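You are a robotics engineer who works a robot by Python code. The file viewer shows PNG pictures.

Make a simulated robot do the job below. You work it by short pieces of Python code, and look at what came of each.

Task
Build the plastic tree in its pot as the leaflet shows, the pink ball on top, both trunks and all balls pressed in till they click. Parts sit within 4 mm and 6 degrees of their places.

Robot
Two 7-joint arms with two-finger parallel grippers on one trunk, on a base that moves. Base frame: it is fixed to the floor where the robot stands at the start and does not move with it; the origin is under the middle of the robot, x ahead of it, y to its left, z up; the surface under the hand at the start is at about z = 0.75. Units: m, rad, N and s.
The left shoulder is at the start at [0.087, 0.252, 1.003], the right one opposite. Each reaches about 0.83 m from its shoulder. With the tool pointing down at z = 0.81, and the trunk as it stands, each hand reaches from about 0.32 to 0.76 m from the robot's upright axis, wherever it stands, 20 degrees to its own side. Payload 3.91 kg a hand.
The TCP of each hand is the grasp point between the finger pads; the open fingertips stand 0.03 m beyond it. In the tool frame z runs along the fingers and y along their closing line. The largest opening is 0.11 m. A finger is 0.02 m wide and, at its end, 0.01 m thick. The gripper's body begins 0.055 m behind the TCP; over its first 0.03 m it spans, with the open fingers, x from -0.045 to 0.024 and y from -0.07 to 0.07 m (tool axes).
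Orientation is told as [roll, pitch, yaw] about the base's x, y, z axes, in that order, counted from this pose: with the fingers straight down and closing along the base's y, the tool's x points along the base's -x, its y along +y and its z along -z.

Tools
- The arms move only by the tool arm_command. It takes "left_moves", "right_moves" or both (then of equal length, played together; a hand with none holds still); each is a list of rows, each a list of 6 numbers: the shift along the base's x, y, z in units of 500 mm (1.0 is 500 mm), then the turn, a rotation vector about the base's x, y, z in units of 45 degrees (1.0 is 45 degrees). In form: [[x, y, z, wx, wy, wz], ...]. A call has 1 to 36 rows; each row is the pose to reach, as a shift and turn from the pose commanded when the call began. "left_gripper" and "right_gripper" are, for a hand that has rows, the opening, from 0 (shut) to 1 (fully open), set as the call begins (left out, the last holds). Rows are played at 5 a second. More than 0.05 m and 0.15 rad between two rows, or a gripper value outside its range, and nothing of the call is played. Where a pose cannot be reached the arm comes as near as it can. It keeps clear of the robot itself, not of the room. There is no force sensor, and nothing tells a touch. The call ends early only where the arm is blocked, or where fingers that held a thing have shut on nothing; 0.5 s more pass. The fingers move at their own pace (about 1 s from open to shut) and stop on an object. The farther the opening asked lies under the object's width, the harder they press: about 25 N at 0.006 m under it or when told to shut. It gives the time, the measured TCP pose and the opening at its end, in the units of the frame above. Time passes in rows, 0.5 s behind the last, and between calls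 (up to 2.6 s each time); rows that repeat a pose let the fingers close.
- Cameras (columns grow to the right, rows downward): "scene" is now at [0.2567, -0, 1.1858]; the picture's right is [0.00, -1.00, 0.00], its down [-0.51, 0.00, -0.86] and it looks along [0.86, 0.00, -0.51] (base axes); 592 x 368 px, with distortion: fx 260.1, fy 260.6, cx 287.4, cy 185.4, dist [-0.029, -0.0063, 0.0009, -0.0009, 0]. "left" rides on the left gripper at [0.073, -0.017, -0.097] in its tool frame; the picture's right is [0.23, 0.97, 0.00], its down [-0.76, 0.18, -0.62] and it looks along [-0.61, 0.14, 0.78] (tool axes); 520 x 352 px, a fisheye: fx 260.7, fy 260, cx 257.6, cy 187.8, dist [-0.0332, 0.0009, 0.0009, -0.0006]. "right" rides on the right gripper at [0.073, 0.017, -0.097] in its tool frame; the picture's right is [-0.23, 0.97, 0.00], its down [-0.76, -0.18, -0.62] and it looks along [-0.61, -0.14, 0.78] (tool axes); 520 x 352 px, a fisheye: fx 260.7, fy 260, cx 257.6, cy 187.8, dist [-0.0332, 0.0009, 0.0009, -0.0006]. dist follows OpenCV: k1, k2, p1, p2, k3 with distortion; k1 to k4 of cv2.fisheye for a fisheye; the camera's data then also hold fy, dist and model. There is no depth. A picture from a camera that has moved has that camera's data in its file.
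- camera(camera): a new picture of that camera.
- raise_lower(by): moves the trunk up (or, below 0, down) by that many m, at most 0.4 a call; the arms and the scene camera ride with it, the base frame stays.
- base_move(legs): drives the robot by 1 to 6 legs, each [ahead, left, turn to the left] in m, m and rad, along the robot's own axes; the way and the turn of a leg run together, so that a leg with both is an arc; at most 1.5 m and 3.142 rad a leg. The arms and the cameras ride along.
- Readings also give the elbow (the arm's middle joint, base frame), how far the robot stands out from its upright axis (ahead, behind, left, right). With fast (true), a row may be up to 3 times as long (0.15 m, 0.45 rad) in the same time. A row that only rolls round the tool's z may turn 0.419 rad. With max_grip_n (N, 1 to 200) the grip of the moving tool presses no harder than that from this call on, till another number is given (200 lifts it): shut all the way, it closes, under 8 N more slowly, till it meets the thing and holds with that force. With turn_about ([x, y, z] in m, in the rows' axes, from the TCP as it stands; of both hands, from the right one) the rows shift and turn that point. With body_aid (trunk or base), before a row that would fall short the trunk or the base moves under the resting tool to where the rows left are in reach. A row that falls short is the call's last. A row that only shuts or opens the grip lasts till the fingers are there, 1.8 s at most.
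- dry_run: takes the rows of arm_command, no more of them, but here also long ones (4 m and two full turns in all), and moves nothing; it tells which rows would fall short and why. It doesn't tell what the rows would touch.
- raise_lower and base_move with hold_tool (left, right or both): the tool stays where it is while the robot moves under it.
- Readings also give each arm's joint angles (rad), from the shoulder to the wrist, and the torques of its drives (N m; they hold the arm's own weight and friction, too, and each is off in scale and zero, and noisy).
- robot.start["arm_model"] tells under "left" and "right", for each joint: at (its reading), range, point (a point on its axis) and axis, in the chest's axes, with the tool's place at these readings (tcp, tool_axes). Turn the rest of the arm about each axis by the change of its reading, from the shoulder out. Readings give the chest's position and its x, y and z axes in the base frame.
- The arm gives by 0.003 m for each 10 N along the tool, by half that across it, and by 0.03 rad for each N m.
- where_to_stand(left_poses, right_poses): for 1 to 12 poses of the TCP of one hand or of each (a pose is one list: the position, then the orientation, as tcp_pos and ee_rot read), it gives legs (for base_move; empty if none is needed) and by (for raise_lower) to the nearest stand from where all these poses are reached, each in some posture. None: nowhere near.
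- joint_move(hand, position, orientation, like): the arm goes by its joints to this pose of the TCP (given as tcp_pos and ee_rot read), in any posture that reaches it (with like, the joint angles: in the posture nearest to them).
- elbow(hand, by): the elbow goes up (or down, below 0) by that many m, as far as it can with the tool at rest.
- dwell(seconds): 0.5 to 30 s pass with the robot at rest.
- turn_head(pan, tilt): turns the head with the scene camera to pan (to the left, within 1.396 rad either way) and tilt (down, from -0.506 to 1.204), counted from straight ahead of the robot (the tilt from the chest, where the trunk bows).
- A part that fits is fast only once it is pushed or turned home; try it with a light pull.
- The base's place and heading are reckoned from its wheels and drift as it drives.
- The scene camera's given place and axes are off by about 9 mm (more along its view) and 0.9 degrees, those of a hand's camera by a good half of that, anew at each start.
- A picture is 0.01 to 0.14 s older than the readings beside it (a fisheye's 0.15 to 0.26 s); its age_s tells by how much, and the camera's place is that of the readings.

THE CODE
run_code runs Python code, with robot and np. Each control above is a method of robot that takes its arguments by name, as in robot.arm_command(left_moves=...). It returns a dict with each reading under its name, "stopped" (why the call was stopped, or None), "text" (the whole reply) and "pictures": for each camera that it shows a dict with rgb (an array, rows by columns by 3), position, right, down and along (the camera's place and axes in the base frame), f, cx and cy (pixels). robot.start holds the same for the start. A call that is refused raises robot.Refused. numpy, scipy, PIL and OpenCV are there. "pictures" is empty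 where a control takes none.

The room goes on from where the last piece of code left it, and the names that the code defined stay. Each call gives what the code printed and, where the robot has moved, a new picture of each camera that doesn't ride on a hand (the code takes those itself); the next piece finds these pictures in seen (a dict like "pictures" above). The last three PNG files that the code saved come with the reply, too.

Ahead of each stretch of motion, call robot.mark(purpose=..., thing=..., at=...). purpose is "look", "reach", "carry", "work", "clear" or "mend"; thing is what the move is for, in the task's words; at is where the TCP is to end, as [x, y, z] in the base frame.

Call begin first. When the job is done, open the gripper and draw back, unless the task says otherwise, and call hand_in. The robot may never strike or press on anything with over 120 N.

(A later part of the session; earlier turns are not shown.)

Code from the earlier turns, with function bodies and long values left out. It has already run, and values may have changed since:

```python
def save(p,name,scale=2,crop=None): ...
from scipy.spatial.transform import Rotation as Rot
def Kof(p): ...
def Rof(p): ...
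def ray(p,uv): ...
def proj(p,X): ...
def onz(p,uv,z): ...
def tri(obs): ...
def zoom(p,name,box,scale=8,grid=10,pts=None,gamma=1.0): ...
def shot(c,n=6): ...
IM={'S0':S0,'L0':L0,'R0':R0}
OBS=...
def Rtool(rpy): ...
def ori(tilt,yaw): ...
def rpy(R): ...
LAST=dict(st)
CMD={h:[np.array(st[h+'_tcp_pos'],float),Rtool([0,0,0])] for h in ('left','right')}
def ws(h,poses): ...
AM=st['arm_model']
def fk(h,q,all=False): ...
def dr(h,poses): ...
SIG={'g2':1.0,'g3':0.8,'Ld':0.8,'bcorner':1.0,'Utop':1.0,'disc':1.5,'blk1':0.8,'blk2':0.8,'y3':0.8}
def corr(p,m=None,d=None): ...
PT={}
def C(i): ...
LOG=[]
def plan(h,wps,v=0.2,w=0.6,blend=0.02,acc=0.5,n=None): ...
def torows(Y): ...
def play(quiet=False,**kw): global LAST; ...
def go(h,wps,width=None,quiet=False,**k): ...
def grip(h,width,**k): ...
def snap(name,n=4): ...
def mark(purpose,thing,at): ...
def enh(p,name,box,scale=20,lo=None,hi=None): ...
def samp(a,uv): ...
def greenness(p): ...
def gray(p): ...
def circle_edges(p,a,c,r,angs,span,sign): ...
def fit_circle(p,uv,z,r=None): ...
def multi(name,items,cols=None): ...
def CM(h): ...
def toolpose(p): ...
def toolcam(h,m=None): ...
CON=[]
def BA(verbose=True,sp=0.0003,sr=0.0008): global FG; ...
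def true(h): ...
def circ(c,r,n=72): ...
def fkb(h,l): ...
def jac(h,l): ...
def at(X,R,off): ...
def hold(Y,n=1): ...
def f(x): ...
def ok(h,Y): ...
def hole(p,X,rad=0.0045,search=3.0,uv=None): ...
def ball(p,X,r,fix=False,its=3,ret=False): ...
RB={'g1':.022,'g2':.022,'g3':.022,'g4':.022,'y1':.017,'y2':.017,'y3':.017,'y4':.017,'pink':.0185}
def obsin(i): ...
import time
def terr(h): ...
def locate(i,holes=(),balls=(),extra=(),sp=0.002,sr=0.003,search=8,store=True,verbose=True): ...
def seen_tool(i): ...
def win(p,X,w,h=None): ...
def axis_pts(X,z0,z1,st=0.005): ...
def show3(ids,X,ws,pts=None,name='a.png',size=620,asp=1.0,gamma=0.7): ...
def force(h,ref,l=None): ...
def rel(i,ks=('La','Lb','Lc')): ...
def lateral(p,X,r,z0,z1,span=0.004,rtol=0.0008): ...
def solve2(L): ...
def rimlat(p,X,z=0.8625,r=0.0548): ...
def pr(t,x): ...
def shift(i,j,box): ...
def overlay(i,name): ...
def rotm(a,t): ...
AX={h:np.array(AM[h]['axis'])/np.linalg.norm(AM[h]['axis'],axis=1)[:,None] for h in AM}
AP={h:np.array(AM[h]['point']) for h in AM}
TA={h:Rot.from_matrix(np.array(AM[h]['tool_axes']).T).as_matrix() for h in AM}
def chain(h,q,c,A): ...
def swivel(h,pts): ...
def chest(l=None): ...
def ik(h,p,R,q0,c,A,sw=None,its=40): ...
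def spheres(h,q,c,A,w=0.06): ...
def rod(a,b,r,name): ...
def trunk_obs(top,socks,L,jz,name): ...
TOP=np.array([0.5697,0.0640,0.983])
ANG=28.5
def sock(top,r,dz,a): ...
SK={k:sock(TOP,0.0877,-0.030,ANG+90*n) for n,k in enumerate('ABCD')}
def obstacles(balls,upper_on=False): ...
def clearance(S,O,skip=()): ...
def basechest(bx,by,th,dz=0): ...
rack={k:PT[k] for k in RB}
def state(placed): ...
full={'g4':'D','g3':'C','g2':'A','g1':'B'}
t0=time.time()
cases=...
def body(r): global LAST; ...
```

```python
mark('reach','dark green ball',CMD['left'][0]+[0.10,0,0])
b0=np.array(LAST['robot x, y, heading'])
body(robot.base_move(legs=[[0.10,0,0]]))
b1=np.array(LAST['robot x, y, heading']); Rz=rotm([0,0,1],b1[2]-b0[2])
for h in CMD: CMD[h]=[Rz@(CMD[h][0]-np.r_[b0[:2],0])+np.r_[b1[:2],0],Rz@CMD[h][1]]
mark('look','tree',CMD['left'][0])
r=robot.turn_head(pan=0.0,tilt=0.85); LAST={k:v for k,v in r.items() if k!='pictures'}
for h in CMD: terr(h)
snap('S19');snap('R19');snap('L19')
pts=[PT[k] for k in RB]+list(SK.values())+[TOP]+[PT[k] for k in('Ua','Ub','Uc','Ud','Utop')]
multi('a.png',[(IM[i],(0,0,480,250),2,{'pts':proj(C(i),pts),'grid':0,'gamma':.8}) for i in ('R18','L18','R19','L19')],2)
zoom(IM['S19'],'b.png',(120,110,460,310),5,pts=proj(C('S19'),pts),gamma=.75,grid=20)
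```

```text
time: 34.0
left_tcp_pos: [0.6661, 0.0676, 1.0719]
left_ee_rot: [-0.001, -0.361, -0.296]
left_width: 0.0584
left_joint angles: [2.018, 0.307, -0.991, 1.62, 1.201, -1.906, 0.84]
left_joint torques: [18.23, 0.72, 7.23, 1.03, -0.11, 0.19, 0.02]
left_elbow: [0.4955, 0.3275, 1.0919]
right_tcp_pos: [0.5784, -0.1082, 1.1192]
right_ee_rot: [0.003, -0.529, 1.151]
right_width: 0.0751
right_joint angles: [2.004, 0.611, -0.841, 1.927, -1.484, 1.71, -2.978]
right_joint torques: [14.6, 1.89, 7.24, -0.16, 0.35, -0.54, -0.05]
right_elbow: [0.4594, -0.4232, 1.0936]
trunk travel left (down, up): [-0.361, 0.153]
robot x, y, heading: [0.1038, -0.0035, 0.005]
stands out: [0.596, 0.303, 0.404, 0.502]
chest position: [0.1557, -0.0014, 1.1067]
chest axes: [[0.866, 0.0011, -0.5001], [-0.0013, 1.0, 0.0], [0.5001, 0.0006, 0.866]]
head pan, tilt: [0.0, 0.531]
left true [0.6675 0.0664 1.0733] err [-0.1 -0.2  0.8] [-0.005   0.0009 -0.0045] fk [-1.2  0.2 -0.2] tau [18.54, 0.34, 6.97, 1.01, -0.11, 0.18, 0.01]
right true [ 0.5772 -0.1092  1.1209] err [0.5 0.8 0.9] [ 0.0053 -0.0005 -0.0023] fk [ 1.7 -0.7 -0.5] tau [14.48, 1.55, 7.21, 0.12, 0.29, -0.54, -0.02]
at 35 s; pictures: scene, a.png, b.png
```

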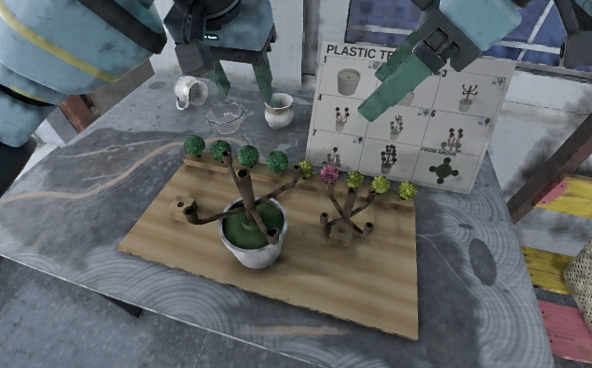

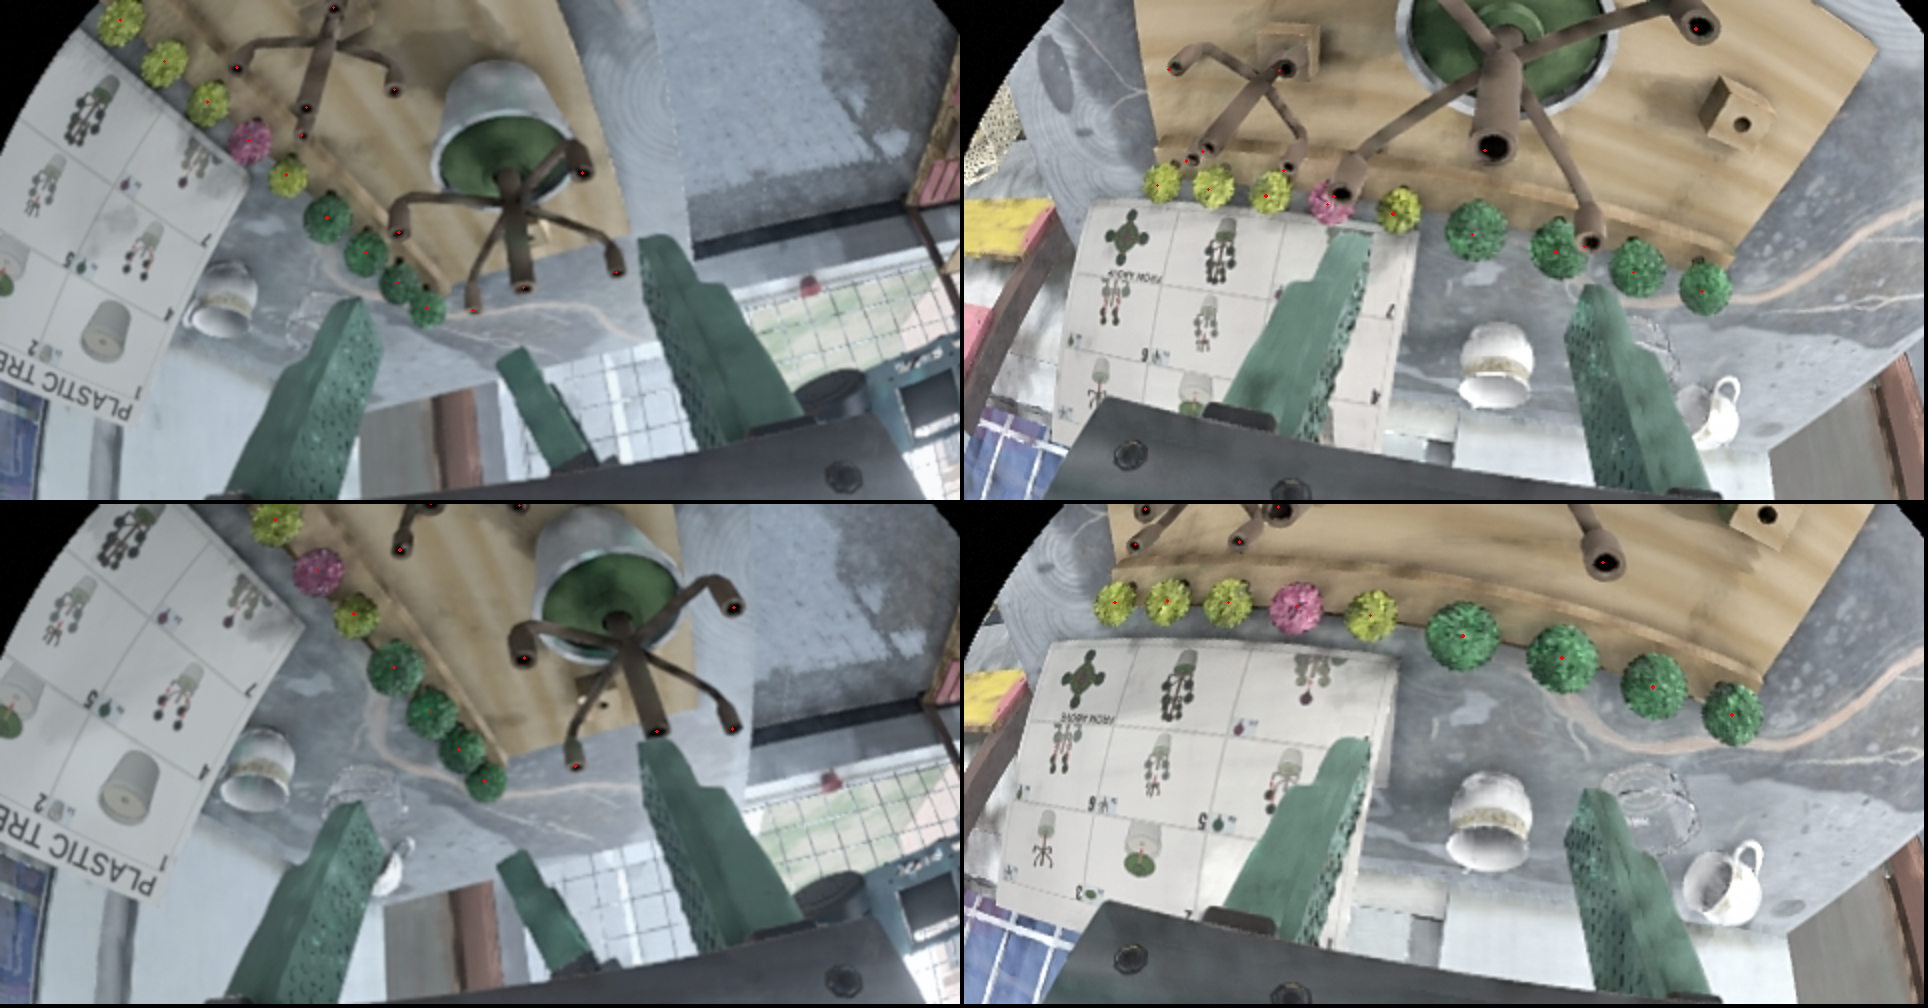

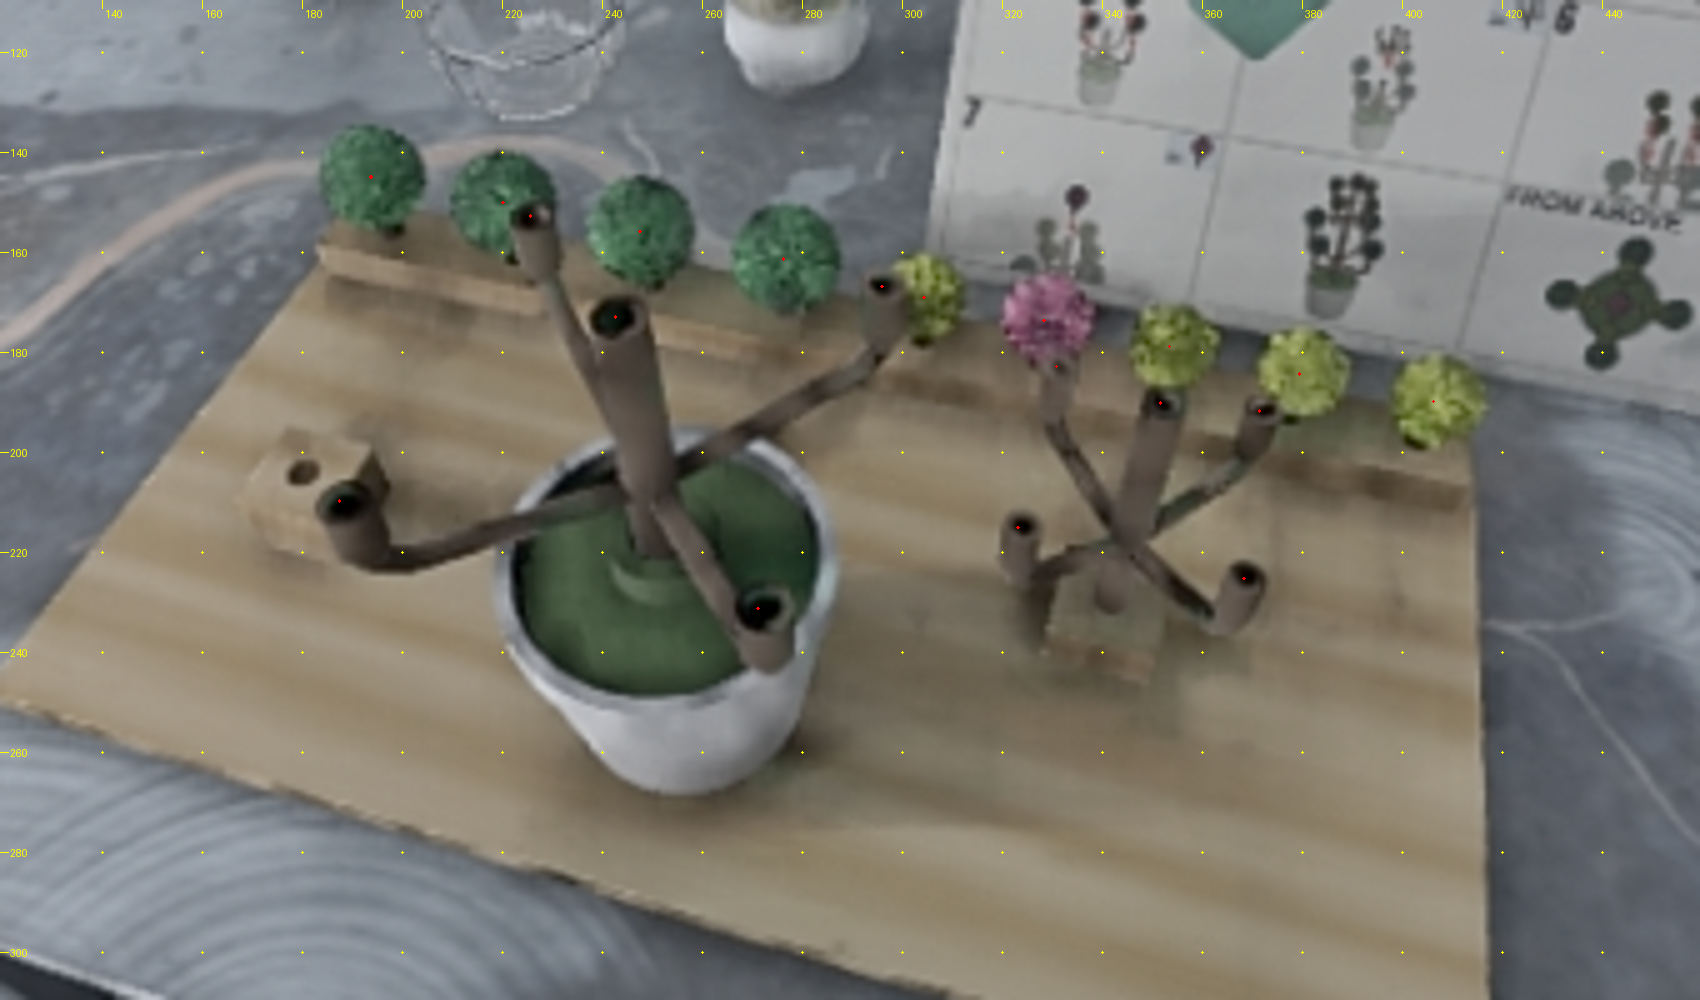

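```python
for k in SK: PT[k]=SK[k]
PT['Ttop']=TOP
allb=list(RB)
for i,hs,bs in (('R18',['Ua','Ud','Utop','B','C','D','Ttop'],['y4','y3','y2','pink','y1','g4']),('L18',['Ua','Ub','Utop','A','B','D','Ttop'],['y4','y3','y2','y1','g4','g3','g2','g1']),
                ('R19',['Uc','A','B','C','D','Ttop'],['pink','y1','g4','g3']),('L19',['Uc','Ud','A'],allb),('S19',['A','B','C','D','Ttop','Ua','Ub','Ud'],allb),('S18',['B','C','Ttop','Ua','Ub'],['g1','g4','pink','y2','y3','y4'])):
    for k,_,uv in locate(i,hs,bs,search=6 if i[0]=='L' else 2.5): OBS.setdefault(k,[]).append((i,uv))
SIG['g3']=0.45; SIG['Utop']=0.5; OBS['Utop']=[o for o in OBS['Utop'] if o[0]!='L0']; OBS['g3']=[o for o in OBS['g3'] if o[0]!='L9']
CON.append((lambda D:np.r_[D['A']+D['C']-D['B']-D['D']],0.0005))
BA(verbose=allb+['A','B','C','D','Ttop','Ua','Ub','Uc','Ud','Utop'],sp=0.001,sr=0.0025)
```

```text
R18 shift mm [-1.1  0.7  0.4] rot [-0.0027  0.0021 -0.0051] {'Ua': (-0.1, -0.4), 'Ud': (0.0, 0.1), 'Utop': (-0.0, 0.3), 'B': (-0.3, -0.0), 'C': (0.3, 0.8), 'D': (0.4, -0.0), 'Ttop': (-0.1, -0.4), 'y4': (-0.2, -0.1), 'y3': (0.2, -0.3), 'y2': (0.0, -0.1), 'pink': (-0.1, 0.2), 'y1': (-0.4, -0.5), 'g4': (0.0, 0.2)}
L18 shift mm [-1.1 -2.1  2.5] rot [-0.0015 -0.0038 -0.0045] {'Ua': (1.1, -0.1), 'Ub': (-1.1, -0.6), 'Utop': (0.1, 0.6), 'A': (-0.7, -0.1), 'B': (0.1, 0.6), 'D': (0.1, -0.5), 'Ttop': (-0.2, -0.2), 'y4': (-0.2, 0.2), 'y3': (0.0, 0.0), 'y2': (-0.2, 0.1), 'y1': (-0.8, 0.3), 'g4': (0.7, 0.1), 'g3': (0.6, -0.5), 'g2': (-0.0, 0.1), 'g1': (0.1, 0.3)}
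R19 shift mm [-1.7  0.  -0.2] rot [-0.0014 -0.0001 -0.0057] {'Uc': (0.4, 1.6), 'A': (-0.3, -0.2), 'B': (-0.5, 0.6), 'C': (-0.2, -0.1), 'D': (0.5, -0.3), 'Ttop': (0.5, 0.1), 'pink': (-0.3, -0.6), 'y1': (-0.7, -0.7), 'g4': (-0.3, 0.2), 'g3': (0.8, 0.3)}
L19 shift mm [-0.  -1.1 -1. ] rot [ 0.0022 -0.001  -0.0019] {'Uc': (0.7, 0.5), 'Ud': (0.1, -0.2), 'A': (-0.3, -0.1), 'g1': (0.1, 0.3), 'g2': (-0.1, 0.3), 'g3': (0.1, -0.4), 'g4': (0.4, -0.0), 'y1': (-0.3, 0.1), 'y2': (-0.0, 0.2), 'y3': (-0.3, -0.2), 'y4': (-0.3, 0.0), 'pink': (0.0, -0.4)}
S19 shift mm [ 0.2 -0.6 -0.4] rot [ 0.0036 -0.0007  0.    ] {'A': (1.0, -0.2), 'B': (-2.1, -0.2), 'C': (0.5, -0.1), 'D': (0.2, 0.1), 'Ttop': (0.6, 0.2), 'Ua': (-0.6, 0.3), 'Ub': (-0.2, 0.6), 'Ud': (-0.7, -0.1), 'g1': (-0.4, 0.0), 'g2': (0.1, 0.0), 'g3': (0.0, 0.1), 'g4': (-0.3, 0.1), 'y1': (1.0, -0.1), 'y2': (-0.2, -0.4), 'y3': (0.4, -0.1), 'y4': (0.2, -0.2), 'pink': (-0.4, 0.1)}
S18 shift mm [ 0.3 -1.  -0.1] rot [ 0.0016 -0.0005  0.0005] {'B': (0.1, -0.3), 'C': (0.4, 0.9), 'Ttop': (0.0, -0.0), 'Ua': (-0.6, -0.9), 'Ub': (0.0, -0.0), 'g1': (-0.0, -0.2), 'g4': (-0.3, 0.0), 'pink': (-0.1, 0.4), 'y2': (-0.3, 0.3), 'y3': (0.1, -0.2), 'y4': (0.4, -0.0)}
scene [ 0.0011  0.0073  0.0045 -0.0027 -0.0061  0.0055] +- [0.0011 0.0011 0.0011 0.0023 0.0021 0.0016]
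left [ 0.0016  0.0027  0.0011 -0.0089  0.0042 -0.0046] +- [0.0004 0.0006 0.0007 0.0026 0.0021 0.0017]
right [ 0.0043  0.0015  0.0044 -0.0017 -0.0029 -0.0032] +- [0.0004 0.0005 0.0007 0.0022 0.0024 0.0021]
finger [0.0098 0.0009 0.0296] res 3.3
Ua [ 0.5713 -0.0602  0.8757] +- [0.7 0.5 0.8] S0(0.4,0.1) L0(0.1,-0.3) R0(-0.0,-0.2) S1(-0.2,0.1) R9(-0.1,0.0) L12(-0.4,0.6) R18(-0.1,-0.5) L18(0.5,-0.1) S19(-0.5,0.3) S18(-0.3,-0.9)
Ub [ 0.5509 -0.1342  0.8754] +- [0.8 0.6 0.9] S0(-0.1,-0.3) L0(0.7,0.3) R0(0.5,0.6) S1(0.1,-0.3) R9(-0.2,-0.3) L12(0.0,-0.5) L18(-1.0,-0.3) S19(-0.4,0.4) S18(0.1,-0.2)
Uc [ 0.646  -0.0825  0.8746] +- [0.9 0.7 1. ] S0(0.2,0.1) L0(-0.3,-0.4) S1(0.5,0.2) R19(0.4,0.7) L19(0.1,0.5)
Utop [ 0.5978 -0.1076  0.9101] +- [0.9 0.6 1. ] S0(-0.5,0.1) S1(0.3,0.5) R9(-0.2,0.1) R18(0.2,0.1) L18(-0.2,0.2)
y1 [ 0.7454 -0.0367  0.8132] +- [1.1 0.7 1.1] S9(-0.3,0.3) S4(-0.1,0.2) L9(0.2,-0.3) R9(0.4,-0.1) L0(0.7,0.6) L10(0.1,0.1) R18(-0.0,-0.2) L18(-0.6,0.3) R19(-0.2,-0.5) L19(0.1,-0.1) S19(0.7,-0.2)
pink [ 0.729  -0.092   0.8145] +- [1.1 0.7 1.1] S9(0.1,-0.1) L9(0.0,-0.0) R9(-0.1,0.3) L0(-0.1,-0.1) L12(0.3,0.0) L10(0.0,0.0) R18(-0.1,0.3) R19(-0.2,-0.5) L19(-0.1,-0.3) S19(-0.3,-0.0) S18(-0.0,0.3)
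y2 [ 0.7134 -0.1479  0.8131] +- [1.1 0.8 1.1] L9(-0.2,0.2) R9(0.3,0.0) L0(-0.4,0.1) L12(0.2,-0.3) R18(-0.1,-0.0) L18(-0.4,0.0) L19(-0.0,0.2) S19(-0.2,-0.4) S18(-0.2,0.2)
y3 [ 0.6967 -0.2031  0.8132] +- [1.1 0.9 1.1] S4(0.1,0.0) R9(0.1,0.2) L0(-0.2,-0.0) L12(0.2,0.2) R18(0.2,-0.2) L18(0.0,-0.1) L19(-0.1,-0.2) S19(0.3,-0.1) S18(0.1,-0.3)
g3 [0.7851 0.0995 0.8197] +- [1.2 0.7 1.1] S9(0.2,-0.0) S4(0.3,0.1) L0(-0.5,-0.0) R7(-0.0,0.3) L18(0.6,-0.1) R19(0.4,0.4) L19(-0.0,0.0) S19(0.1,-0.1)
g2 [0.806  0.1704 0.8198] +- [1.3 0.7 1.1] S9(-0.4,-0.1) S4(-0.5,-0.1) L9(-0.0,-0.2) L12(-0.3,0.2) L10(-0.1,0.1) L18(0.1,0.1) L19(-0.1,-0.0) S19(0.1,0.0)
g1 [0.8261 0.2411 0.8202] +- [1.4 0.9 1.1] S9(0.1,0.3) S4(0.2,0.2) L9(0.1,0.0) R9(0.1,-0.5) L12(-0.1,-0.1) L18(0.0,0.3) L19(-0.1,0.0) S19(-0.3,0.0) S18(0.0,-0.2)
g4 [0.7644 0.0286 0.82  ] +- [1.1 0.7 1.1] S9(-0.0,-0.1) S4(0.0,-0.1) L9(-0.1,-0.2) R7(0.0,-0.2) L10(0.0,-0.0) R18(-0.2,0.1) L18(0.3,0.0) R19(-0.5,0.0) L19(0.0,-0.1) S19(-0.1,0.1) S18(-0.1,0.0)
y4 [ 0.6803 -0.2583  0.8132] +- [1.1 1.  1.1] S4(0.1,-0.3) R9(0.4,-0.0) L12(-0.1,0.2) R18(-0.0,-0.0) L18(-0.1,0.0) L19(0.2,-0.1) S19(0.0,-0.1) S18(0.3,-0.0)
Ud [ 0.6235 -0.1553  0.8754] +- [0.9 0.7 1. ] R9(-0.2,0.1) S0(0.2,0.1) S1(0.1,0.1) R18(-0.0,0.1) L19(-0.0,-0.1) S19(-0.5,0.0)
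B [0.5277 0.1422 0.9515] +- [0.7 0.7 1.1] R18(-0.0,-0.3) L18(-0.1,-0.0) R19(-0.2,0.3) S19(-2.3,0.0) S18(-0.0,-0.0)
C [0.4934 0.0229 0.9516] +- [0.7 0.6 1. ] R18(0.2,0.8) R19(-0.3,-0.2) S19(0.3,-0.2) S18(0.4,0.9)
D [ 0.6132 -0.0121  0.9518] +- [0.7 0.5 0.9] R18(0.1,0.3) L18(0.3,-0.0) R19(0.1,-0.1) S19(0.1,-0.1)
Ttop [0.5708 0.0655 0.9815] +- [0.7 0.5 0.9] R18(-0.2,-0.3) L18(0.1,0.1) R19(0.3,0.1) S19(0.2,0.0) S18(-0.2,-0.1)
A [0.6474 0.1078 0.9518] +- [0.8 0.6 1. ] L18(-0.2,-0.1) R19(0.0,-0.1) L19(0.1,-0.0) S19(0.5,-0.2)
cost 112.74161029129988 325
at 35 s; pictures: none, as the robot has not moved
```

```python
OBS['B']=[o for o in OBS['B'] if o[0]!='S19']
TOP=PT['Ttop'].copy(); SK={k:PT[k].copy() for k in 'ABCD'}
BALLS={k:PT[k].copy() for k in RB}; UP=False
BOFF=np.array([0,0,0.015])
def check(h,Y,w=0.06,held=None,ignore=(),off=None,sws=(0,-15)):
    c,A=chest(); O=obstacles({k:v for k,v in BALLS.items() if k!=held},UP)
    keep=[n for n,l in enumerate(O[2]) if l not in ignore]; O=(O[0][keep],O[1][keep],[O[2][n] for n in keep])
    oh='right' if h=='left' else 'left'; S2=spheres(oh,LAST[oh+'_joint angles'],c,A,LAST[oh+'_width'])
    O=(np.r_[O[0],S2[0]],np.r_[O[1],S2[1]],O[2]+['other '+x for x in S2[2]])
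    Y2=np.r_[np.zeros((1,6)),Y]; Y2=np.array([Y2[n]*(1-t)+Y2[n+1]*t for n in range(len(Y)) for t in (0.34,0.67,1)])
    s0=swivel(h,chain(h,LAST[h+'_joint angles'],c,A)[2]); res={'arm':(999,),'fingers':(999,),'held':(999,)}; qs=[]
    for ds in sws:
        q=LAST[h+'_joint angles']
        for n,y in enumerate(Y2):
            p=CMD[h][0]+y[:3]; R=Rot.from_rotvec(y[3:]).as_matrix()@CMD[h][1]
            q,e=ik(h,p,R,q,c,A,s0+np.radians(ds)*min(1,n/8),12); qs.append(q); S=spheres(h,q,c,A,w)
            res['arm']=min(res['arm'],clearance(S,O,('finger',))+(n//3,))
            res['fingers']=min(res['fingers'],clearance(S,O,set(S[2])-{'finger'})+(n//3,))
            if held in RB:
                b=p+R@(BOFF if off is None else off); r=RB[held]
                res['held']=min(res['held'],clearance((np.array([b,b-[0,0,r+.008],b-[0,0,r+.02]]),np.array([r,.006,.005]),['ball','stem','stem']),O)+(n//3,))
    print('clear',res,'rows',len(Y),'qmax',np.abs(qs).max(0).round(2),'q4min',np.min(qs,0)[3].round(2))
    return res
def ball_in_tool(i,k,zw=None):
    """ball's centre in the tool frame, from the hand camera; its distance from the known height or the fingers' mid plane"""
    h=IM[i]['cam']; tc=toolcam(h); tc['rgb']=IM[i]['rgb']; T,R=IM[i]['cmd'][h]
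    g0=R.T@(BALLS[k]-T) if zw is not None else BOFF
    b=ball(tc,g0,RB[k]); d=ray(tc,b[0])[0]; D=np.linalg.norm(g0-tc['position'])
    if zw is not None: D=(zw-(T+R@tc['position'])[2])/(R@d)[2]
    return tc['position']+d*D,b
cnt=[20]
def snaps(cs='SRL'):
    n=str(cnt[0]); cnt[0]+=1
    for c in cs: snap(c+n)
    return n
k='g3'; Rg=ori(30,-70)
Y=plan('left',[at(BALLS[k]+[-0.01,0.005,0.16],ori(28,-58),BOFF),at(BALLS[k]+[0,0,0.08],Rg,BOFF),at(BALLS[k]+[0,0,0.025],Rg,BOFF)],v=0.18,acc=0.35,blend=0.05)
res=check('left',Y,0.059)
assert res['arm'][0]>15 and res['fingers'][0]>2
mark('reach','dark green ball',at(BALLS[k],Rg,BOFF)[0])
play(left=Y)
n=snaps(); terr('left')
bt,b=ball_in_tool('L'+n,k,BALLS[k][2]); print(bt,b,((CMD['left'][0]+Rg@bt-BALLS[k])*1000).round(1))
check('left',plan('left',[at(BALLS[k],Rg,BOFF)]),0.059,sws=(0,))
save(IM['L'+n],'a.png',2)
```

```text
clear {'arm': (38, 'body', 'A', 11), 'fingers': (7, 'finger', 'g3', 12), 'held': (999,)} rows 13 qmax [2.02 0.41 1.09 1.61 1.43 1.95 0.83] q4min 1.04
left t 38.2 cmd [0.7826 0.1065 0.8577] err mm [-2.5  1.1 -0.6] rot err [-0.004  0.005 -0.001] w 0.0584 q [ 1.69  0.33 -0.98  1.05  1.34 -1.33 -0.68]
left true [0.7813 0.1072 0.8568] err [-1.2  0.7 -0.9] [-0.0047  0.0033 -0.0021] fk [-2.2 -0.1 -1.1] tau [20.2, 0.88, 6.33, 4.0, 0.32, 0.43, 0.0]
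[0.0138 0.0028 0.0359] (array([264.533, 119.257]), np.float64(0.02537072791735735), 60) [2.1 2.4 0. ]
clear {'arm': (25, 'body', 'g2', 2), 'fingers': (5, 'finger', 'g3', 0), 'held': (999,)} rows 3 qmax [1.69 0.33 0.99 1.04 1.34 1.32 0.71] q4min 1.01
at 38 s; pictures: scene, a.png
```

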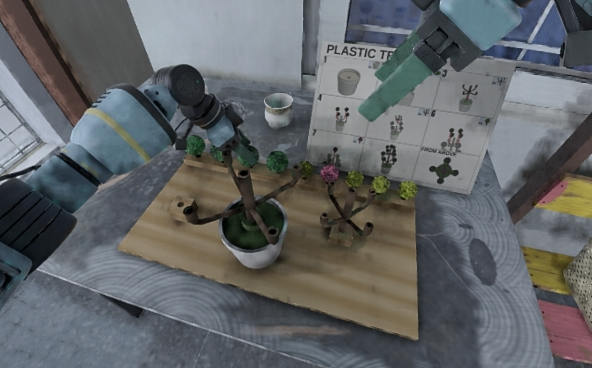

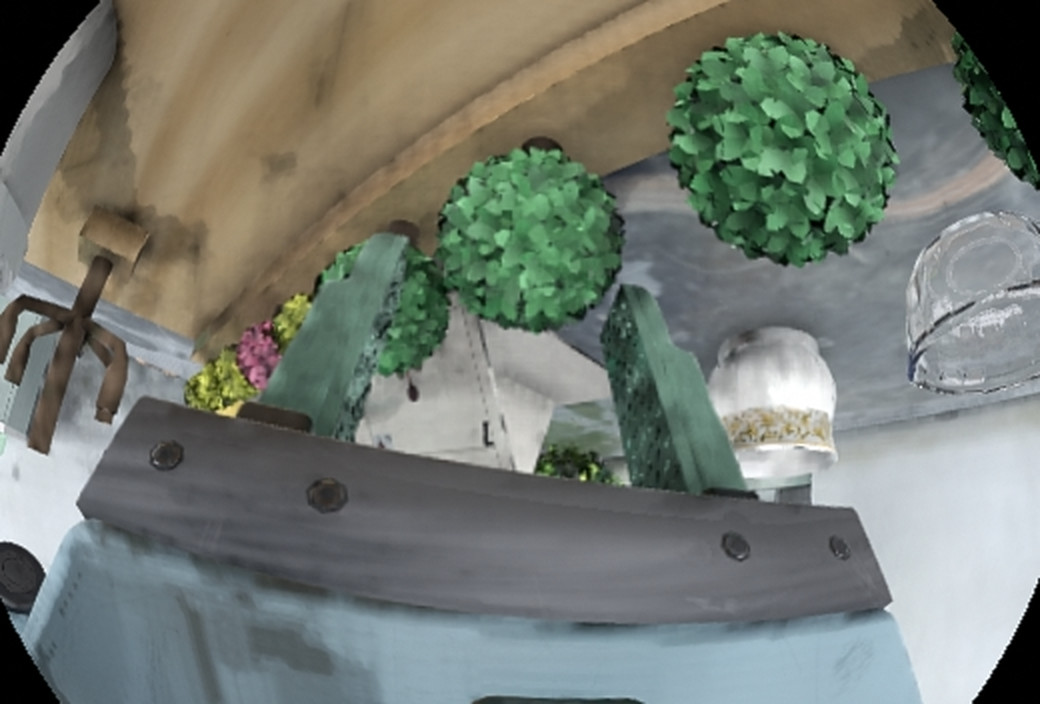

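```python
def descend_and_grip(h,k,bt):
    R=CMD[h][1]; p=at(BALLS[k],R,BOFF)[0]; seenp=CMD[h][0]+R@bt-BALLS[k]; y=R[:,1]
    p=p+y*(seenp@y)+0.4*(seenp-y*(seenp@y))
    mark('reach',NAME[k[0]],p)
    go(h,[(p,R)],v=0.06,acc=0.2,quiet=True)
    n=snaps(h[0].upper()); bt,b=ball_in_tool(h[0].upper()+n,k,BALLS[k][2]); print('before closing',n,bt,b)
    assert abs(bt[1])<0.0013 and abs(bt[0])<0.005,'off centre'
    r=grip(h,0.0,quiet=True); print('width',r[h+'_width']); terr(h)
    n=snaps(h[0].upper()); bt,b=ball_in_tool(h[0].upper()+n,k); print('held',n,bt,b)
    return n
NAME={'g':'dark green ball','y':'light green ball','p':'pink ball'}
n=descend_and_grip('left',k,bt)
multi('a.png',[(IM['L%d'%m],(160,70,350,240),4,{'grid':0,'gamma':.8}) for m in (int(n)-1,int(n))])
```

```text
before closing 21 [ 0.0021 -0.001   0.0138] (array([252.6274, 155.9326]), np.float64(0.025279495641818445), 56)
width 0.0505
left true [0.7853 0.1078 0.8313] err [ 0.3 -0.3 -1.4] [-0.0033  0.0034 -0.002 ] fk [-1.2  0.  -1.9] tau [20.85, 0.84, 5.77, 4.17, 0.44, 0.3, 0.03]
held 22 [-0.0005 -0.0001  0.0147] (array([253.2136, 159.4094]), np.float64(0.0256415217259354), 49)
at 40 s; pictures: scene, a.png
```

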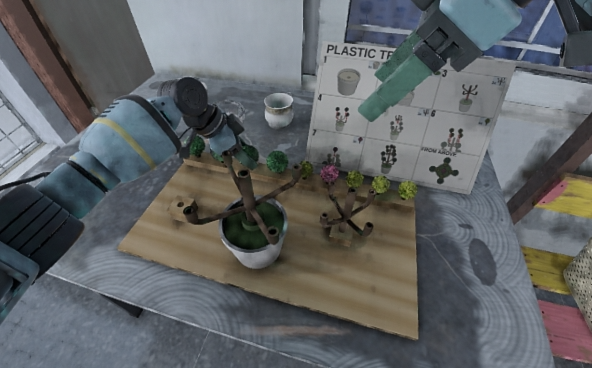

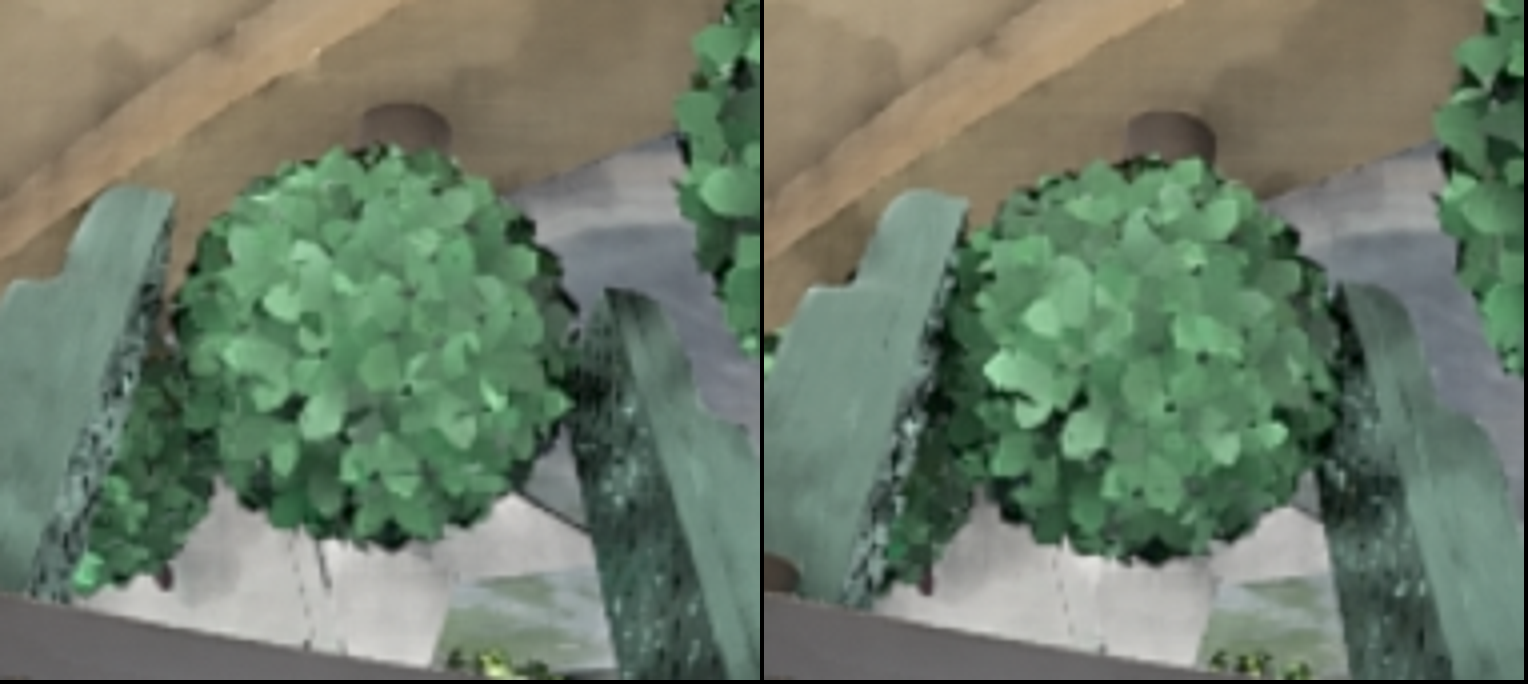

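```python
def ease(Y):
    prev=Y[-2] if len(Y)>1 else np.zeros(6)
    return np.r_[Y[:-1],[Y[-1]+0.08*(prev-Y[-1])],Y[-1:]]
s='D'; Rq=ori(30,-45)
p0=CMD['left'][0].copy()
Y=ease(plan('left',[(p0+[0,0,0.09],Rg),at((0.745,0.075,1.045),ori(30,-62),BOFF),at(SK[s]+[0,0,0.10],Rq,BOFF),at(SK[s]+[0,0,0.064],Rq,BOFF)],v=0.17,acc=0.25,blend=0.03))
res=check('left',Y,0.0505,held=k)
assert res['arm'][0]>15 and res['held'][0]>5
mark('carry','dark green ball',at(SK[s]+[0,0,0.034],Rq,BOFF)[0])
play(left=Y)
n=snaps(); terr('left')
show3([c+n for c in 'SRL'],SK[s]+[0,0,0.02],[22,38,62],np.r_[circ(SK[s],0.0045,12),axis_pts(SK[s],SK[s][2],SK[s][2]+0.07,0.01)],asp=1.3)
```

```text
clear {'arm': (27, 'body', 'g2', 0), 'fingers': (13, 'finger', 'g2', 0), 'held': (10, 'stem', 'D', 16)} rows 18 qmax [1.95 0.36 0.98 1.88 1.38 1.96 0.73] q4min 1.0
left t 44.1 cmd [ 0.6078 -0.0068  1.0288] err mm [-1.1  1.3 -1.4] rot err [ 0.002  0.004 -0.01 ] w 0.0505 q [ 1.9   0.32 -1.05  1.88  1.2  -1.65  0.62]
left true [ 0.6072 -0.0073  1.0283] err [-0.6 -0.5 -0.5] [ 0.0005  0.004  -0.0089] fk [-1.2  1.  -0.6] tau [17.08, 0.67, 7.81, 1.17, -0.15, 0.32, 0.04]
at 44 s; pictures: scene, a.png
```

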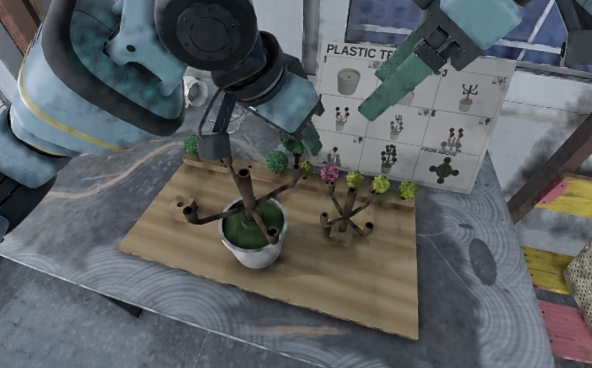

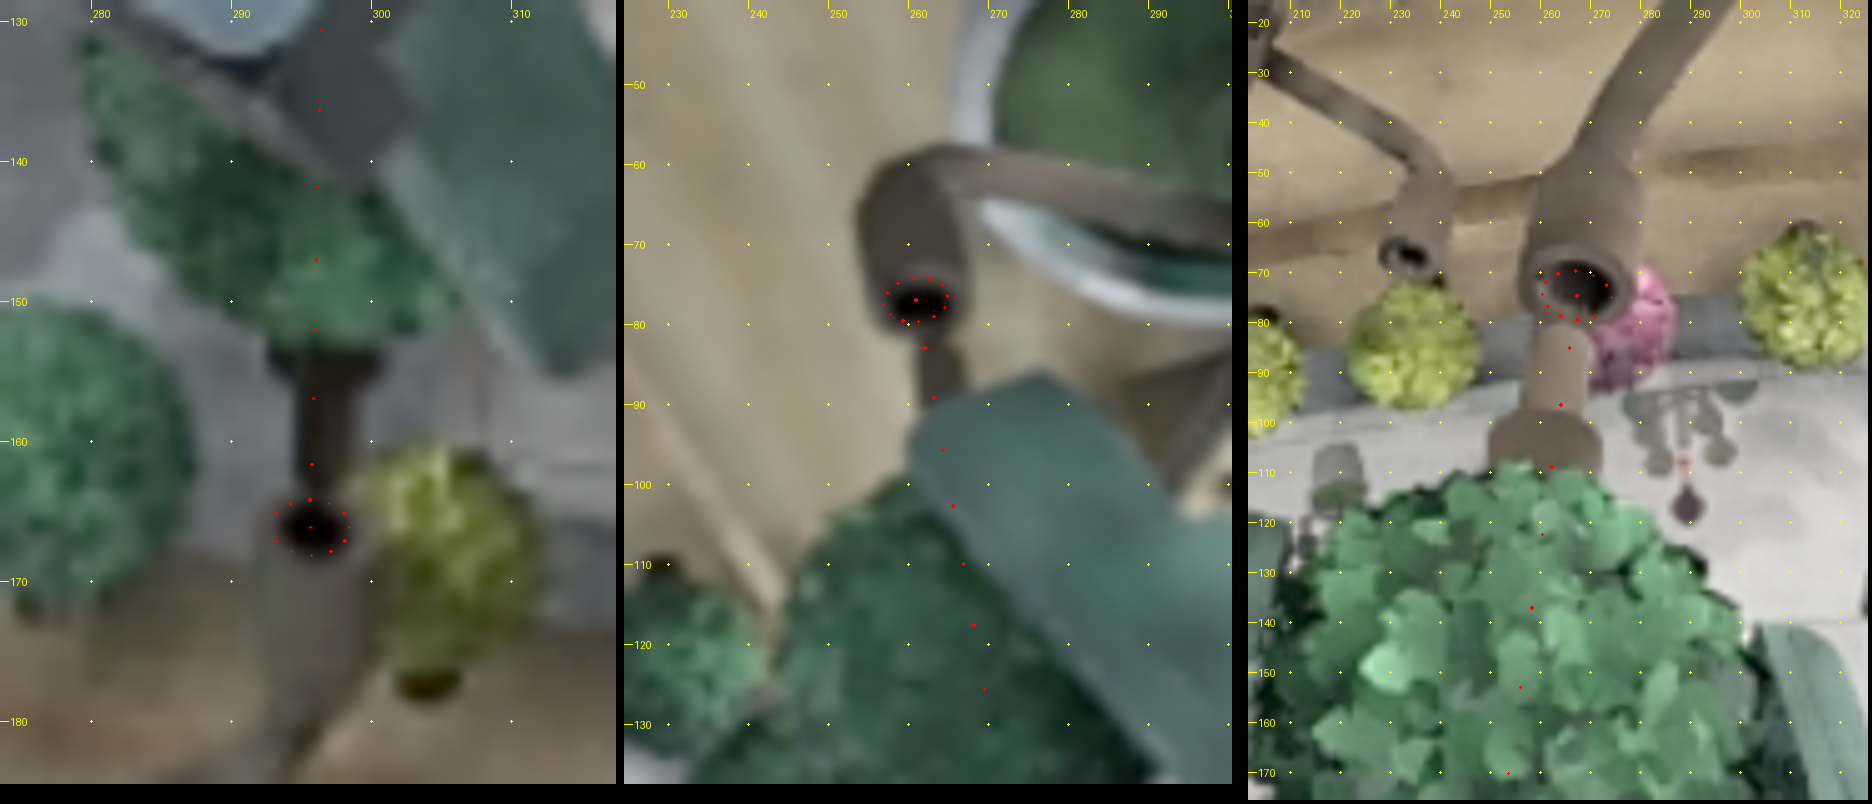

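```python
def anchor(i,X,uv):
    """camera i, shifted so that X falls on uv"""
    p=dict(corr(IM[i])); d=ray(p,uv)[0]; v=X-p['position']; p['position']=p['position']+v-d*(v@d); return p
def peg_offset(n,X,zr,rh=0.0045,rp=0.0038,ro=0.0075,cs='SRL',uvs={},ws=None,name='a.png',zc=0.014,so=(-0.016,-0.002)):
    L=[];items=[];Ls=[];cams={}
    for c in cs:
        i=c+n; p=corr(IM[i]); px=np.linalg.norm(X-p['position'])/260
        uv=uvs[c] if c in uvs else hole(p,X,rh,search=0.004/px)
        p=cams[c]=anchor(i,X,uv); z=zr[c] if isinstance(zr,dict) else zr
        l=lateral(p,X,rp,X[2]+z[0],X[2]+z[1],span=0.004,rtol=0.0006); L.append(l)
        Ls.append(lateral(p,X,ro,X[2]+so[0],X[2]+so[1],span=0.0012,rtol=0.0006))
    x=solve2(L); pr('peg',x); pr('socket wall',solve2(Ls)); print('dirs',[l[0].round(2) for l in L],[round(l[3]*1000,2) for l in L])
    for c in cs:
        p=cams[c]; px=np.linalg.norm(X-p['position'])/260; w=int(0.019/px); Xp=X+np.r_[x[0],0]; nn=np.r_[L[cs.index(c)][0],0]
        pts=np.r_[circ(X,rh,12),circ(X,ro,16),[Xp+s_*rp*nn+[0,0,z] for s_ in(-1,1) for z in np.arange(0.005,0.036,0.005)]]
        items.append((p,win(p,X+[0,0,zc],w,int(w*1.3)),max(1,round(440/(2*w))),{'gamma':0.65,'pts':proj(p,pts)}))
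    multi(name,items)
    return x[0],cams
off,cams=peg_offset(n,SK[s],{'S':(0.013,0.022),'R':(0.013,0.02),'L':(0.013,0.021)})
bt,b=ball_in_tool('L'+n,k); print(bt,b)
```

```text
peg [-1.56 -0.94] [(-1.0, 3.9, -0.0), (0.95, 3.8, 0.0), (-1.7, 4.1, 0.0)]
socket wall [-0.73 -0.71] [(-0.5, 8.0, 0.24), (0.25, 7.7, -0.07), (-1.05, 7.7, -0.04)]
dirs [array([0.04, 1.  ]), array([-0.89,  0.46]), array([0.61, 0.79])] [np.float64(1.57), np.float64(1.12), np.float64(0.62)]
[-0.0003 -0.0004  0.0149] (array([252.6628, 158.8409]), np.float64(0.025349045831773775), 53)
at 44 s; pictures: a.png
```

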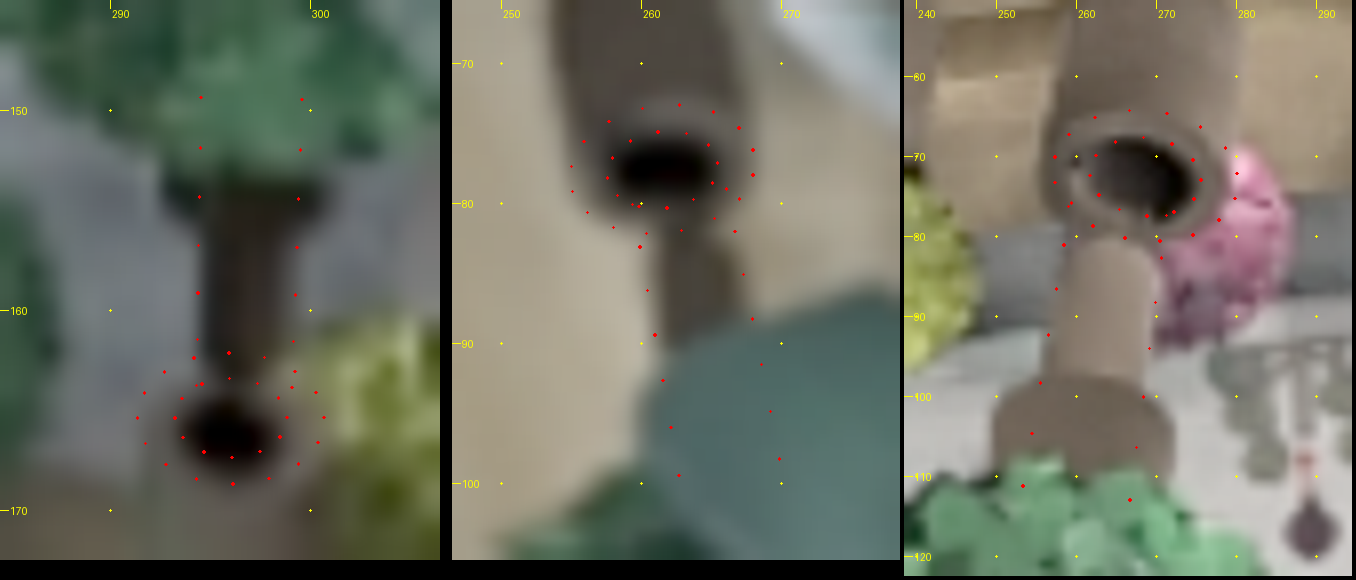

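```python
ref=LAST; n0=n
p1=CMD['left'][0]+[0.0010,0.0004,0]
mark('carry','dark green ball',p1+[0,0,-0.030])
play(left=ease(plan('left',[(p1+[0,0,-0.004],Rq),(p1+[0,0,-0.0155],Rq)],v=0.025,acc=0.08,blend=0.002)))
terr('left'); print('F',force('left',ref))
n=snaps()
bt,b=ball_in_tool('L'+n,k); print(bt,b)
show3([c+n for c in 'SRL'],SK[s]+[0,0,0.01],[16,22,38],None,size=460,asp=1.0)
```

```text
left t 45.4 cmd [ 0.6088 -0.0064  1.0133] err mm [-0.3  1.2  0.6] rot err [ 0.001  0.003 -0.004] w 0.0505 q [ 1.87  0.32 -1.07  1.9   1.17 -1.63  0.62]
left true [ 0.6089 -0.0064  1.0138] err [ 0.  -0.1  0.5] [ 0.0009  0.0025 -0.0033] fk [-1.8  0.6 -0.2] tau [16.65, 0.63, 7.99, 1.29, -0.07, 0.45, 0.0]
F [0.1 0.5 0.2]
[-0.0003 -0.0002  0.0148] (array([253.131, 159.005]), np.float64(0.02532597946549269), 52)
at 45 s; pictures: scene, a.png
```

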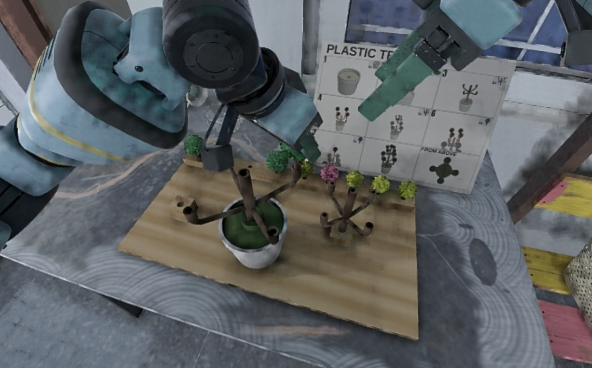

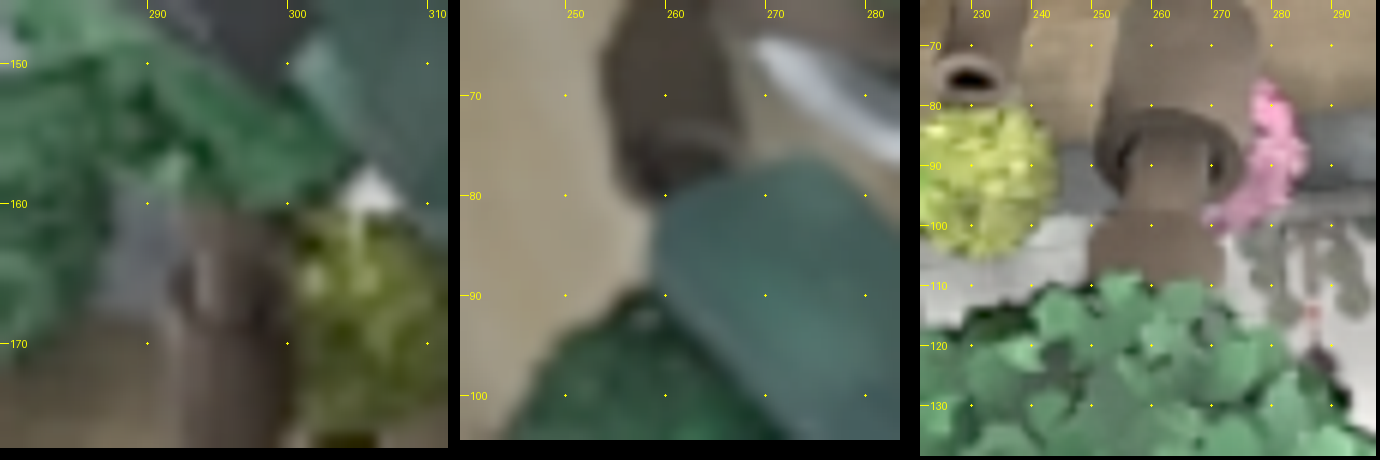

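```python
ref=LAST; n1=n
p2=np.r_[CMD['left'][0][:2],0.9955]
mark('work','dark green ball',p2+[0,0,0.004])
play(left=ease(plan('left',[(p2,Rq)],v=0.025,acc=0.08)))
terr('left'); print('F',force('left',ref))
n=snaps()
def treemove(n1,n,ks='ABC',cs='SR'):
    for c in cs:
        print(c,{kk:shift(c+n1,c+n,win(C(c+n1),PT[kk]-[0,0,0.008*(kk in SK)],11)) for kk in list(ks)})
treemove(n1,n,['B','C','Ttop','y1'])
bt,b=ball_in_tool('L'+n,k); print(bt,b)
multi('a.png',[(IM['L'+m],(225,65,300,130),6,{'gamma':.7}) for m in (n1,n)])
```

```text
left t 46.9 cmd [ 0.6088 -0.0064  0.9955] err mm [-0.4 -0.   7.2] rot err [-0.009 -0.006 -0.006] w 0.0505 q [ 1.85  0.34 -1.08  1.91  1.14 -1.6   0.62]
left true [ 0.6091 -0.0067  1.0008] err [ 0.3 -0.4  5.3] [-0.0066 -0.0048 -0.0049] fk [-1.4  0.5  5.8] tau [11.9, 0.59, 3.42, 1.7, 0.99, -0.6, 0.03]
F [ 3.5 -0.7 10.6]
S {'B': array([-0.23, -0.18]), 'C': array([0.17, 0.07]), 'Ttop': array([ 0.19, -0.1 ]), 'y1': array([0.23, 1.26])}
R {'B': array([-0.32,  0.1 ]), 'C': array([-0.56, -0.19]), 'Ttop': array([ 0.38, -0.  ]), 'y1': array([-0.05, -0.05])}
[-0.0004 -0.0004  0.0148] (array([252.5997, 159.0607]), np.float64(0.025380231602771235), 58)
at 47 s; pictures: scene, a.png
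```

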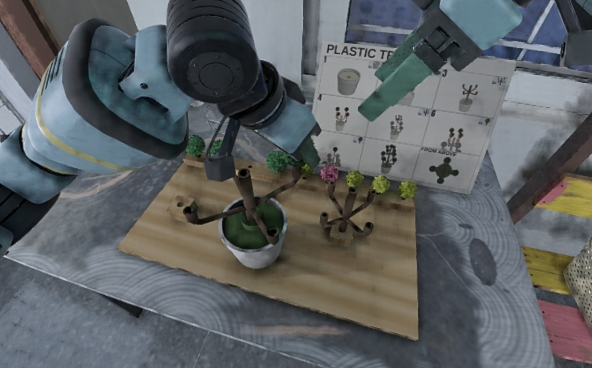

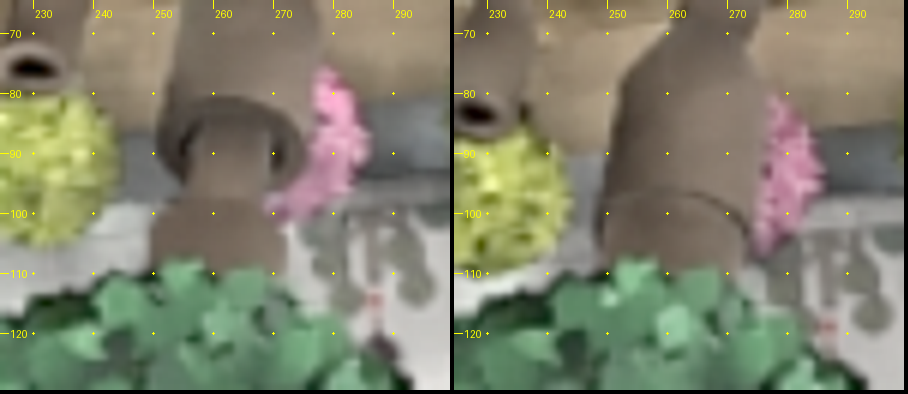

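```python
n2=n
play(left=ease(plan('left',[(np.r_[p2[:2],1.003],Rq)],v=0.03,acc=0.15)))
terr('left'); print('F',force('left',ref))
n=snaps()
treemove(n1,n,['B','C','Ttop'])
multi('a.png',[(IM['L'+m],(225,65,300,130),6,{'gamma':.7}) for m in (n2,n)])
```

```text
left t 48.0 cmd [ 0.6088 -0.0064  1.003 ] err mm [-1.   1.1 -1.6] rot err [-0.001  0.006 -0.005] w 0.0505 q [ 1.85  0.33 -1.08  1.9   1.15 -1.61  0.62]
left true [ 0.6097 -0.0064  1.0029] err [ 0.9 -0.  -0.1] [-0.0027  0.0048 -0.0055] fk [-1.1  1.5 -1. ] tau [18.74, -0.05, 9.07, 1.42, -0.57, 0.52, 0.07]
F [-0.8 -0.2 -3.6]
S {'B': array([0.13, 0.39]), 'C': array([-0.36, -0.12]), 'Ttop': array([-0.25,  0.21])}
R {'B': array([0.29, 0.01]), 'C': array([ 0.58, -0.18]), 'Ttop': array([ 1.24, -0.32])}
at 48 s; pictures: scene, a.png
```

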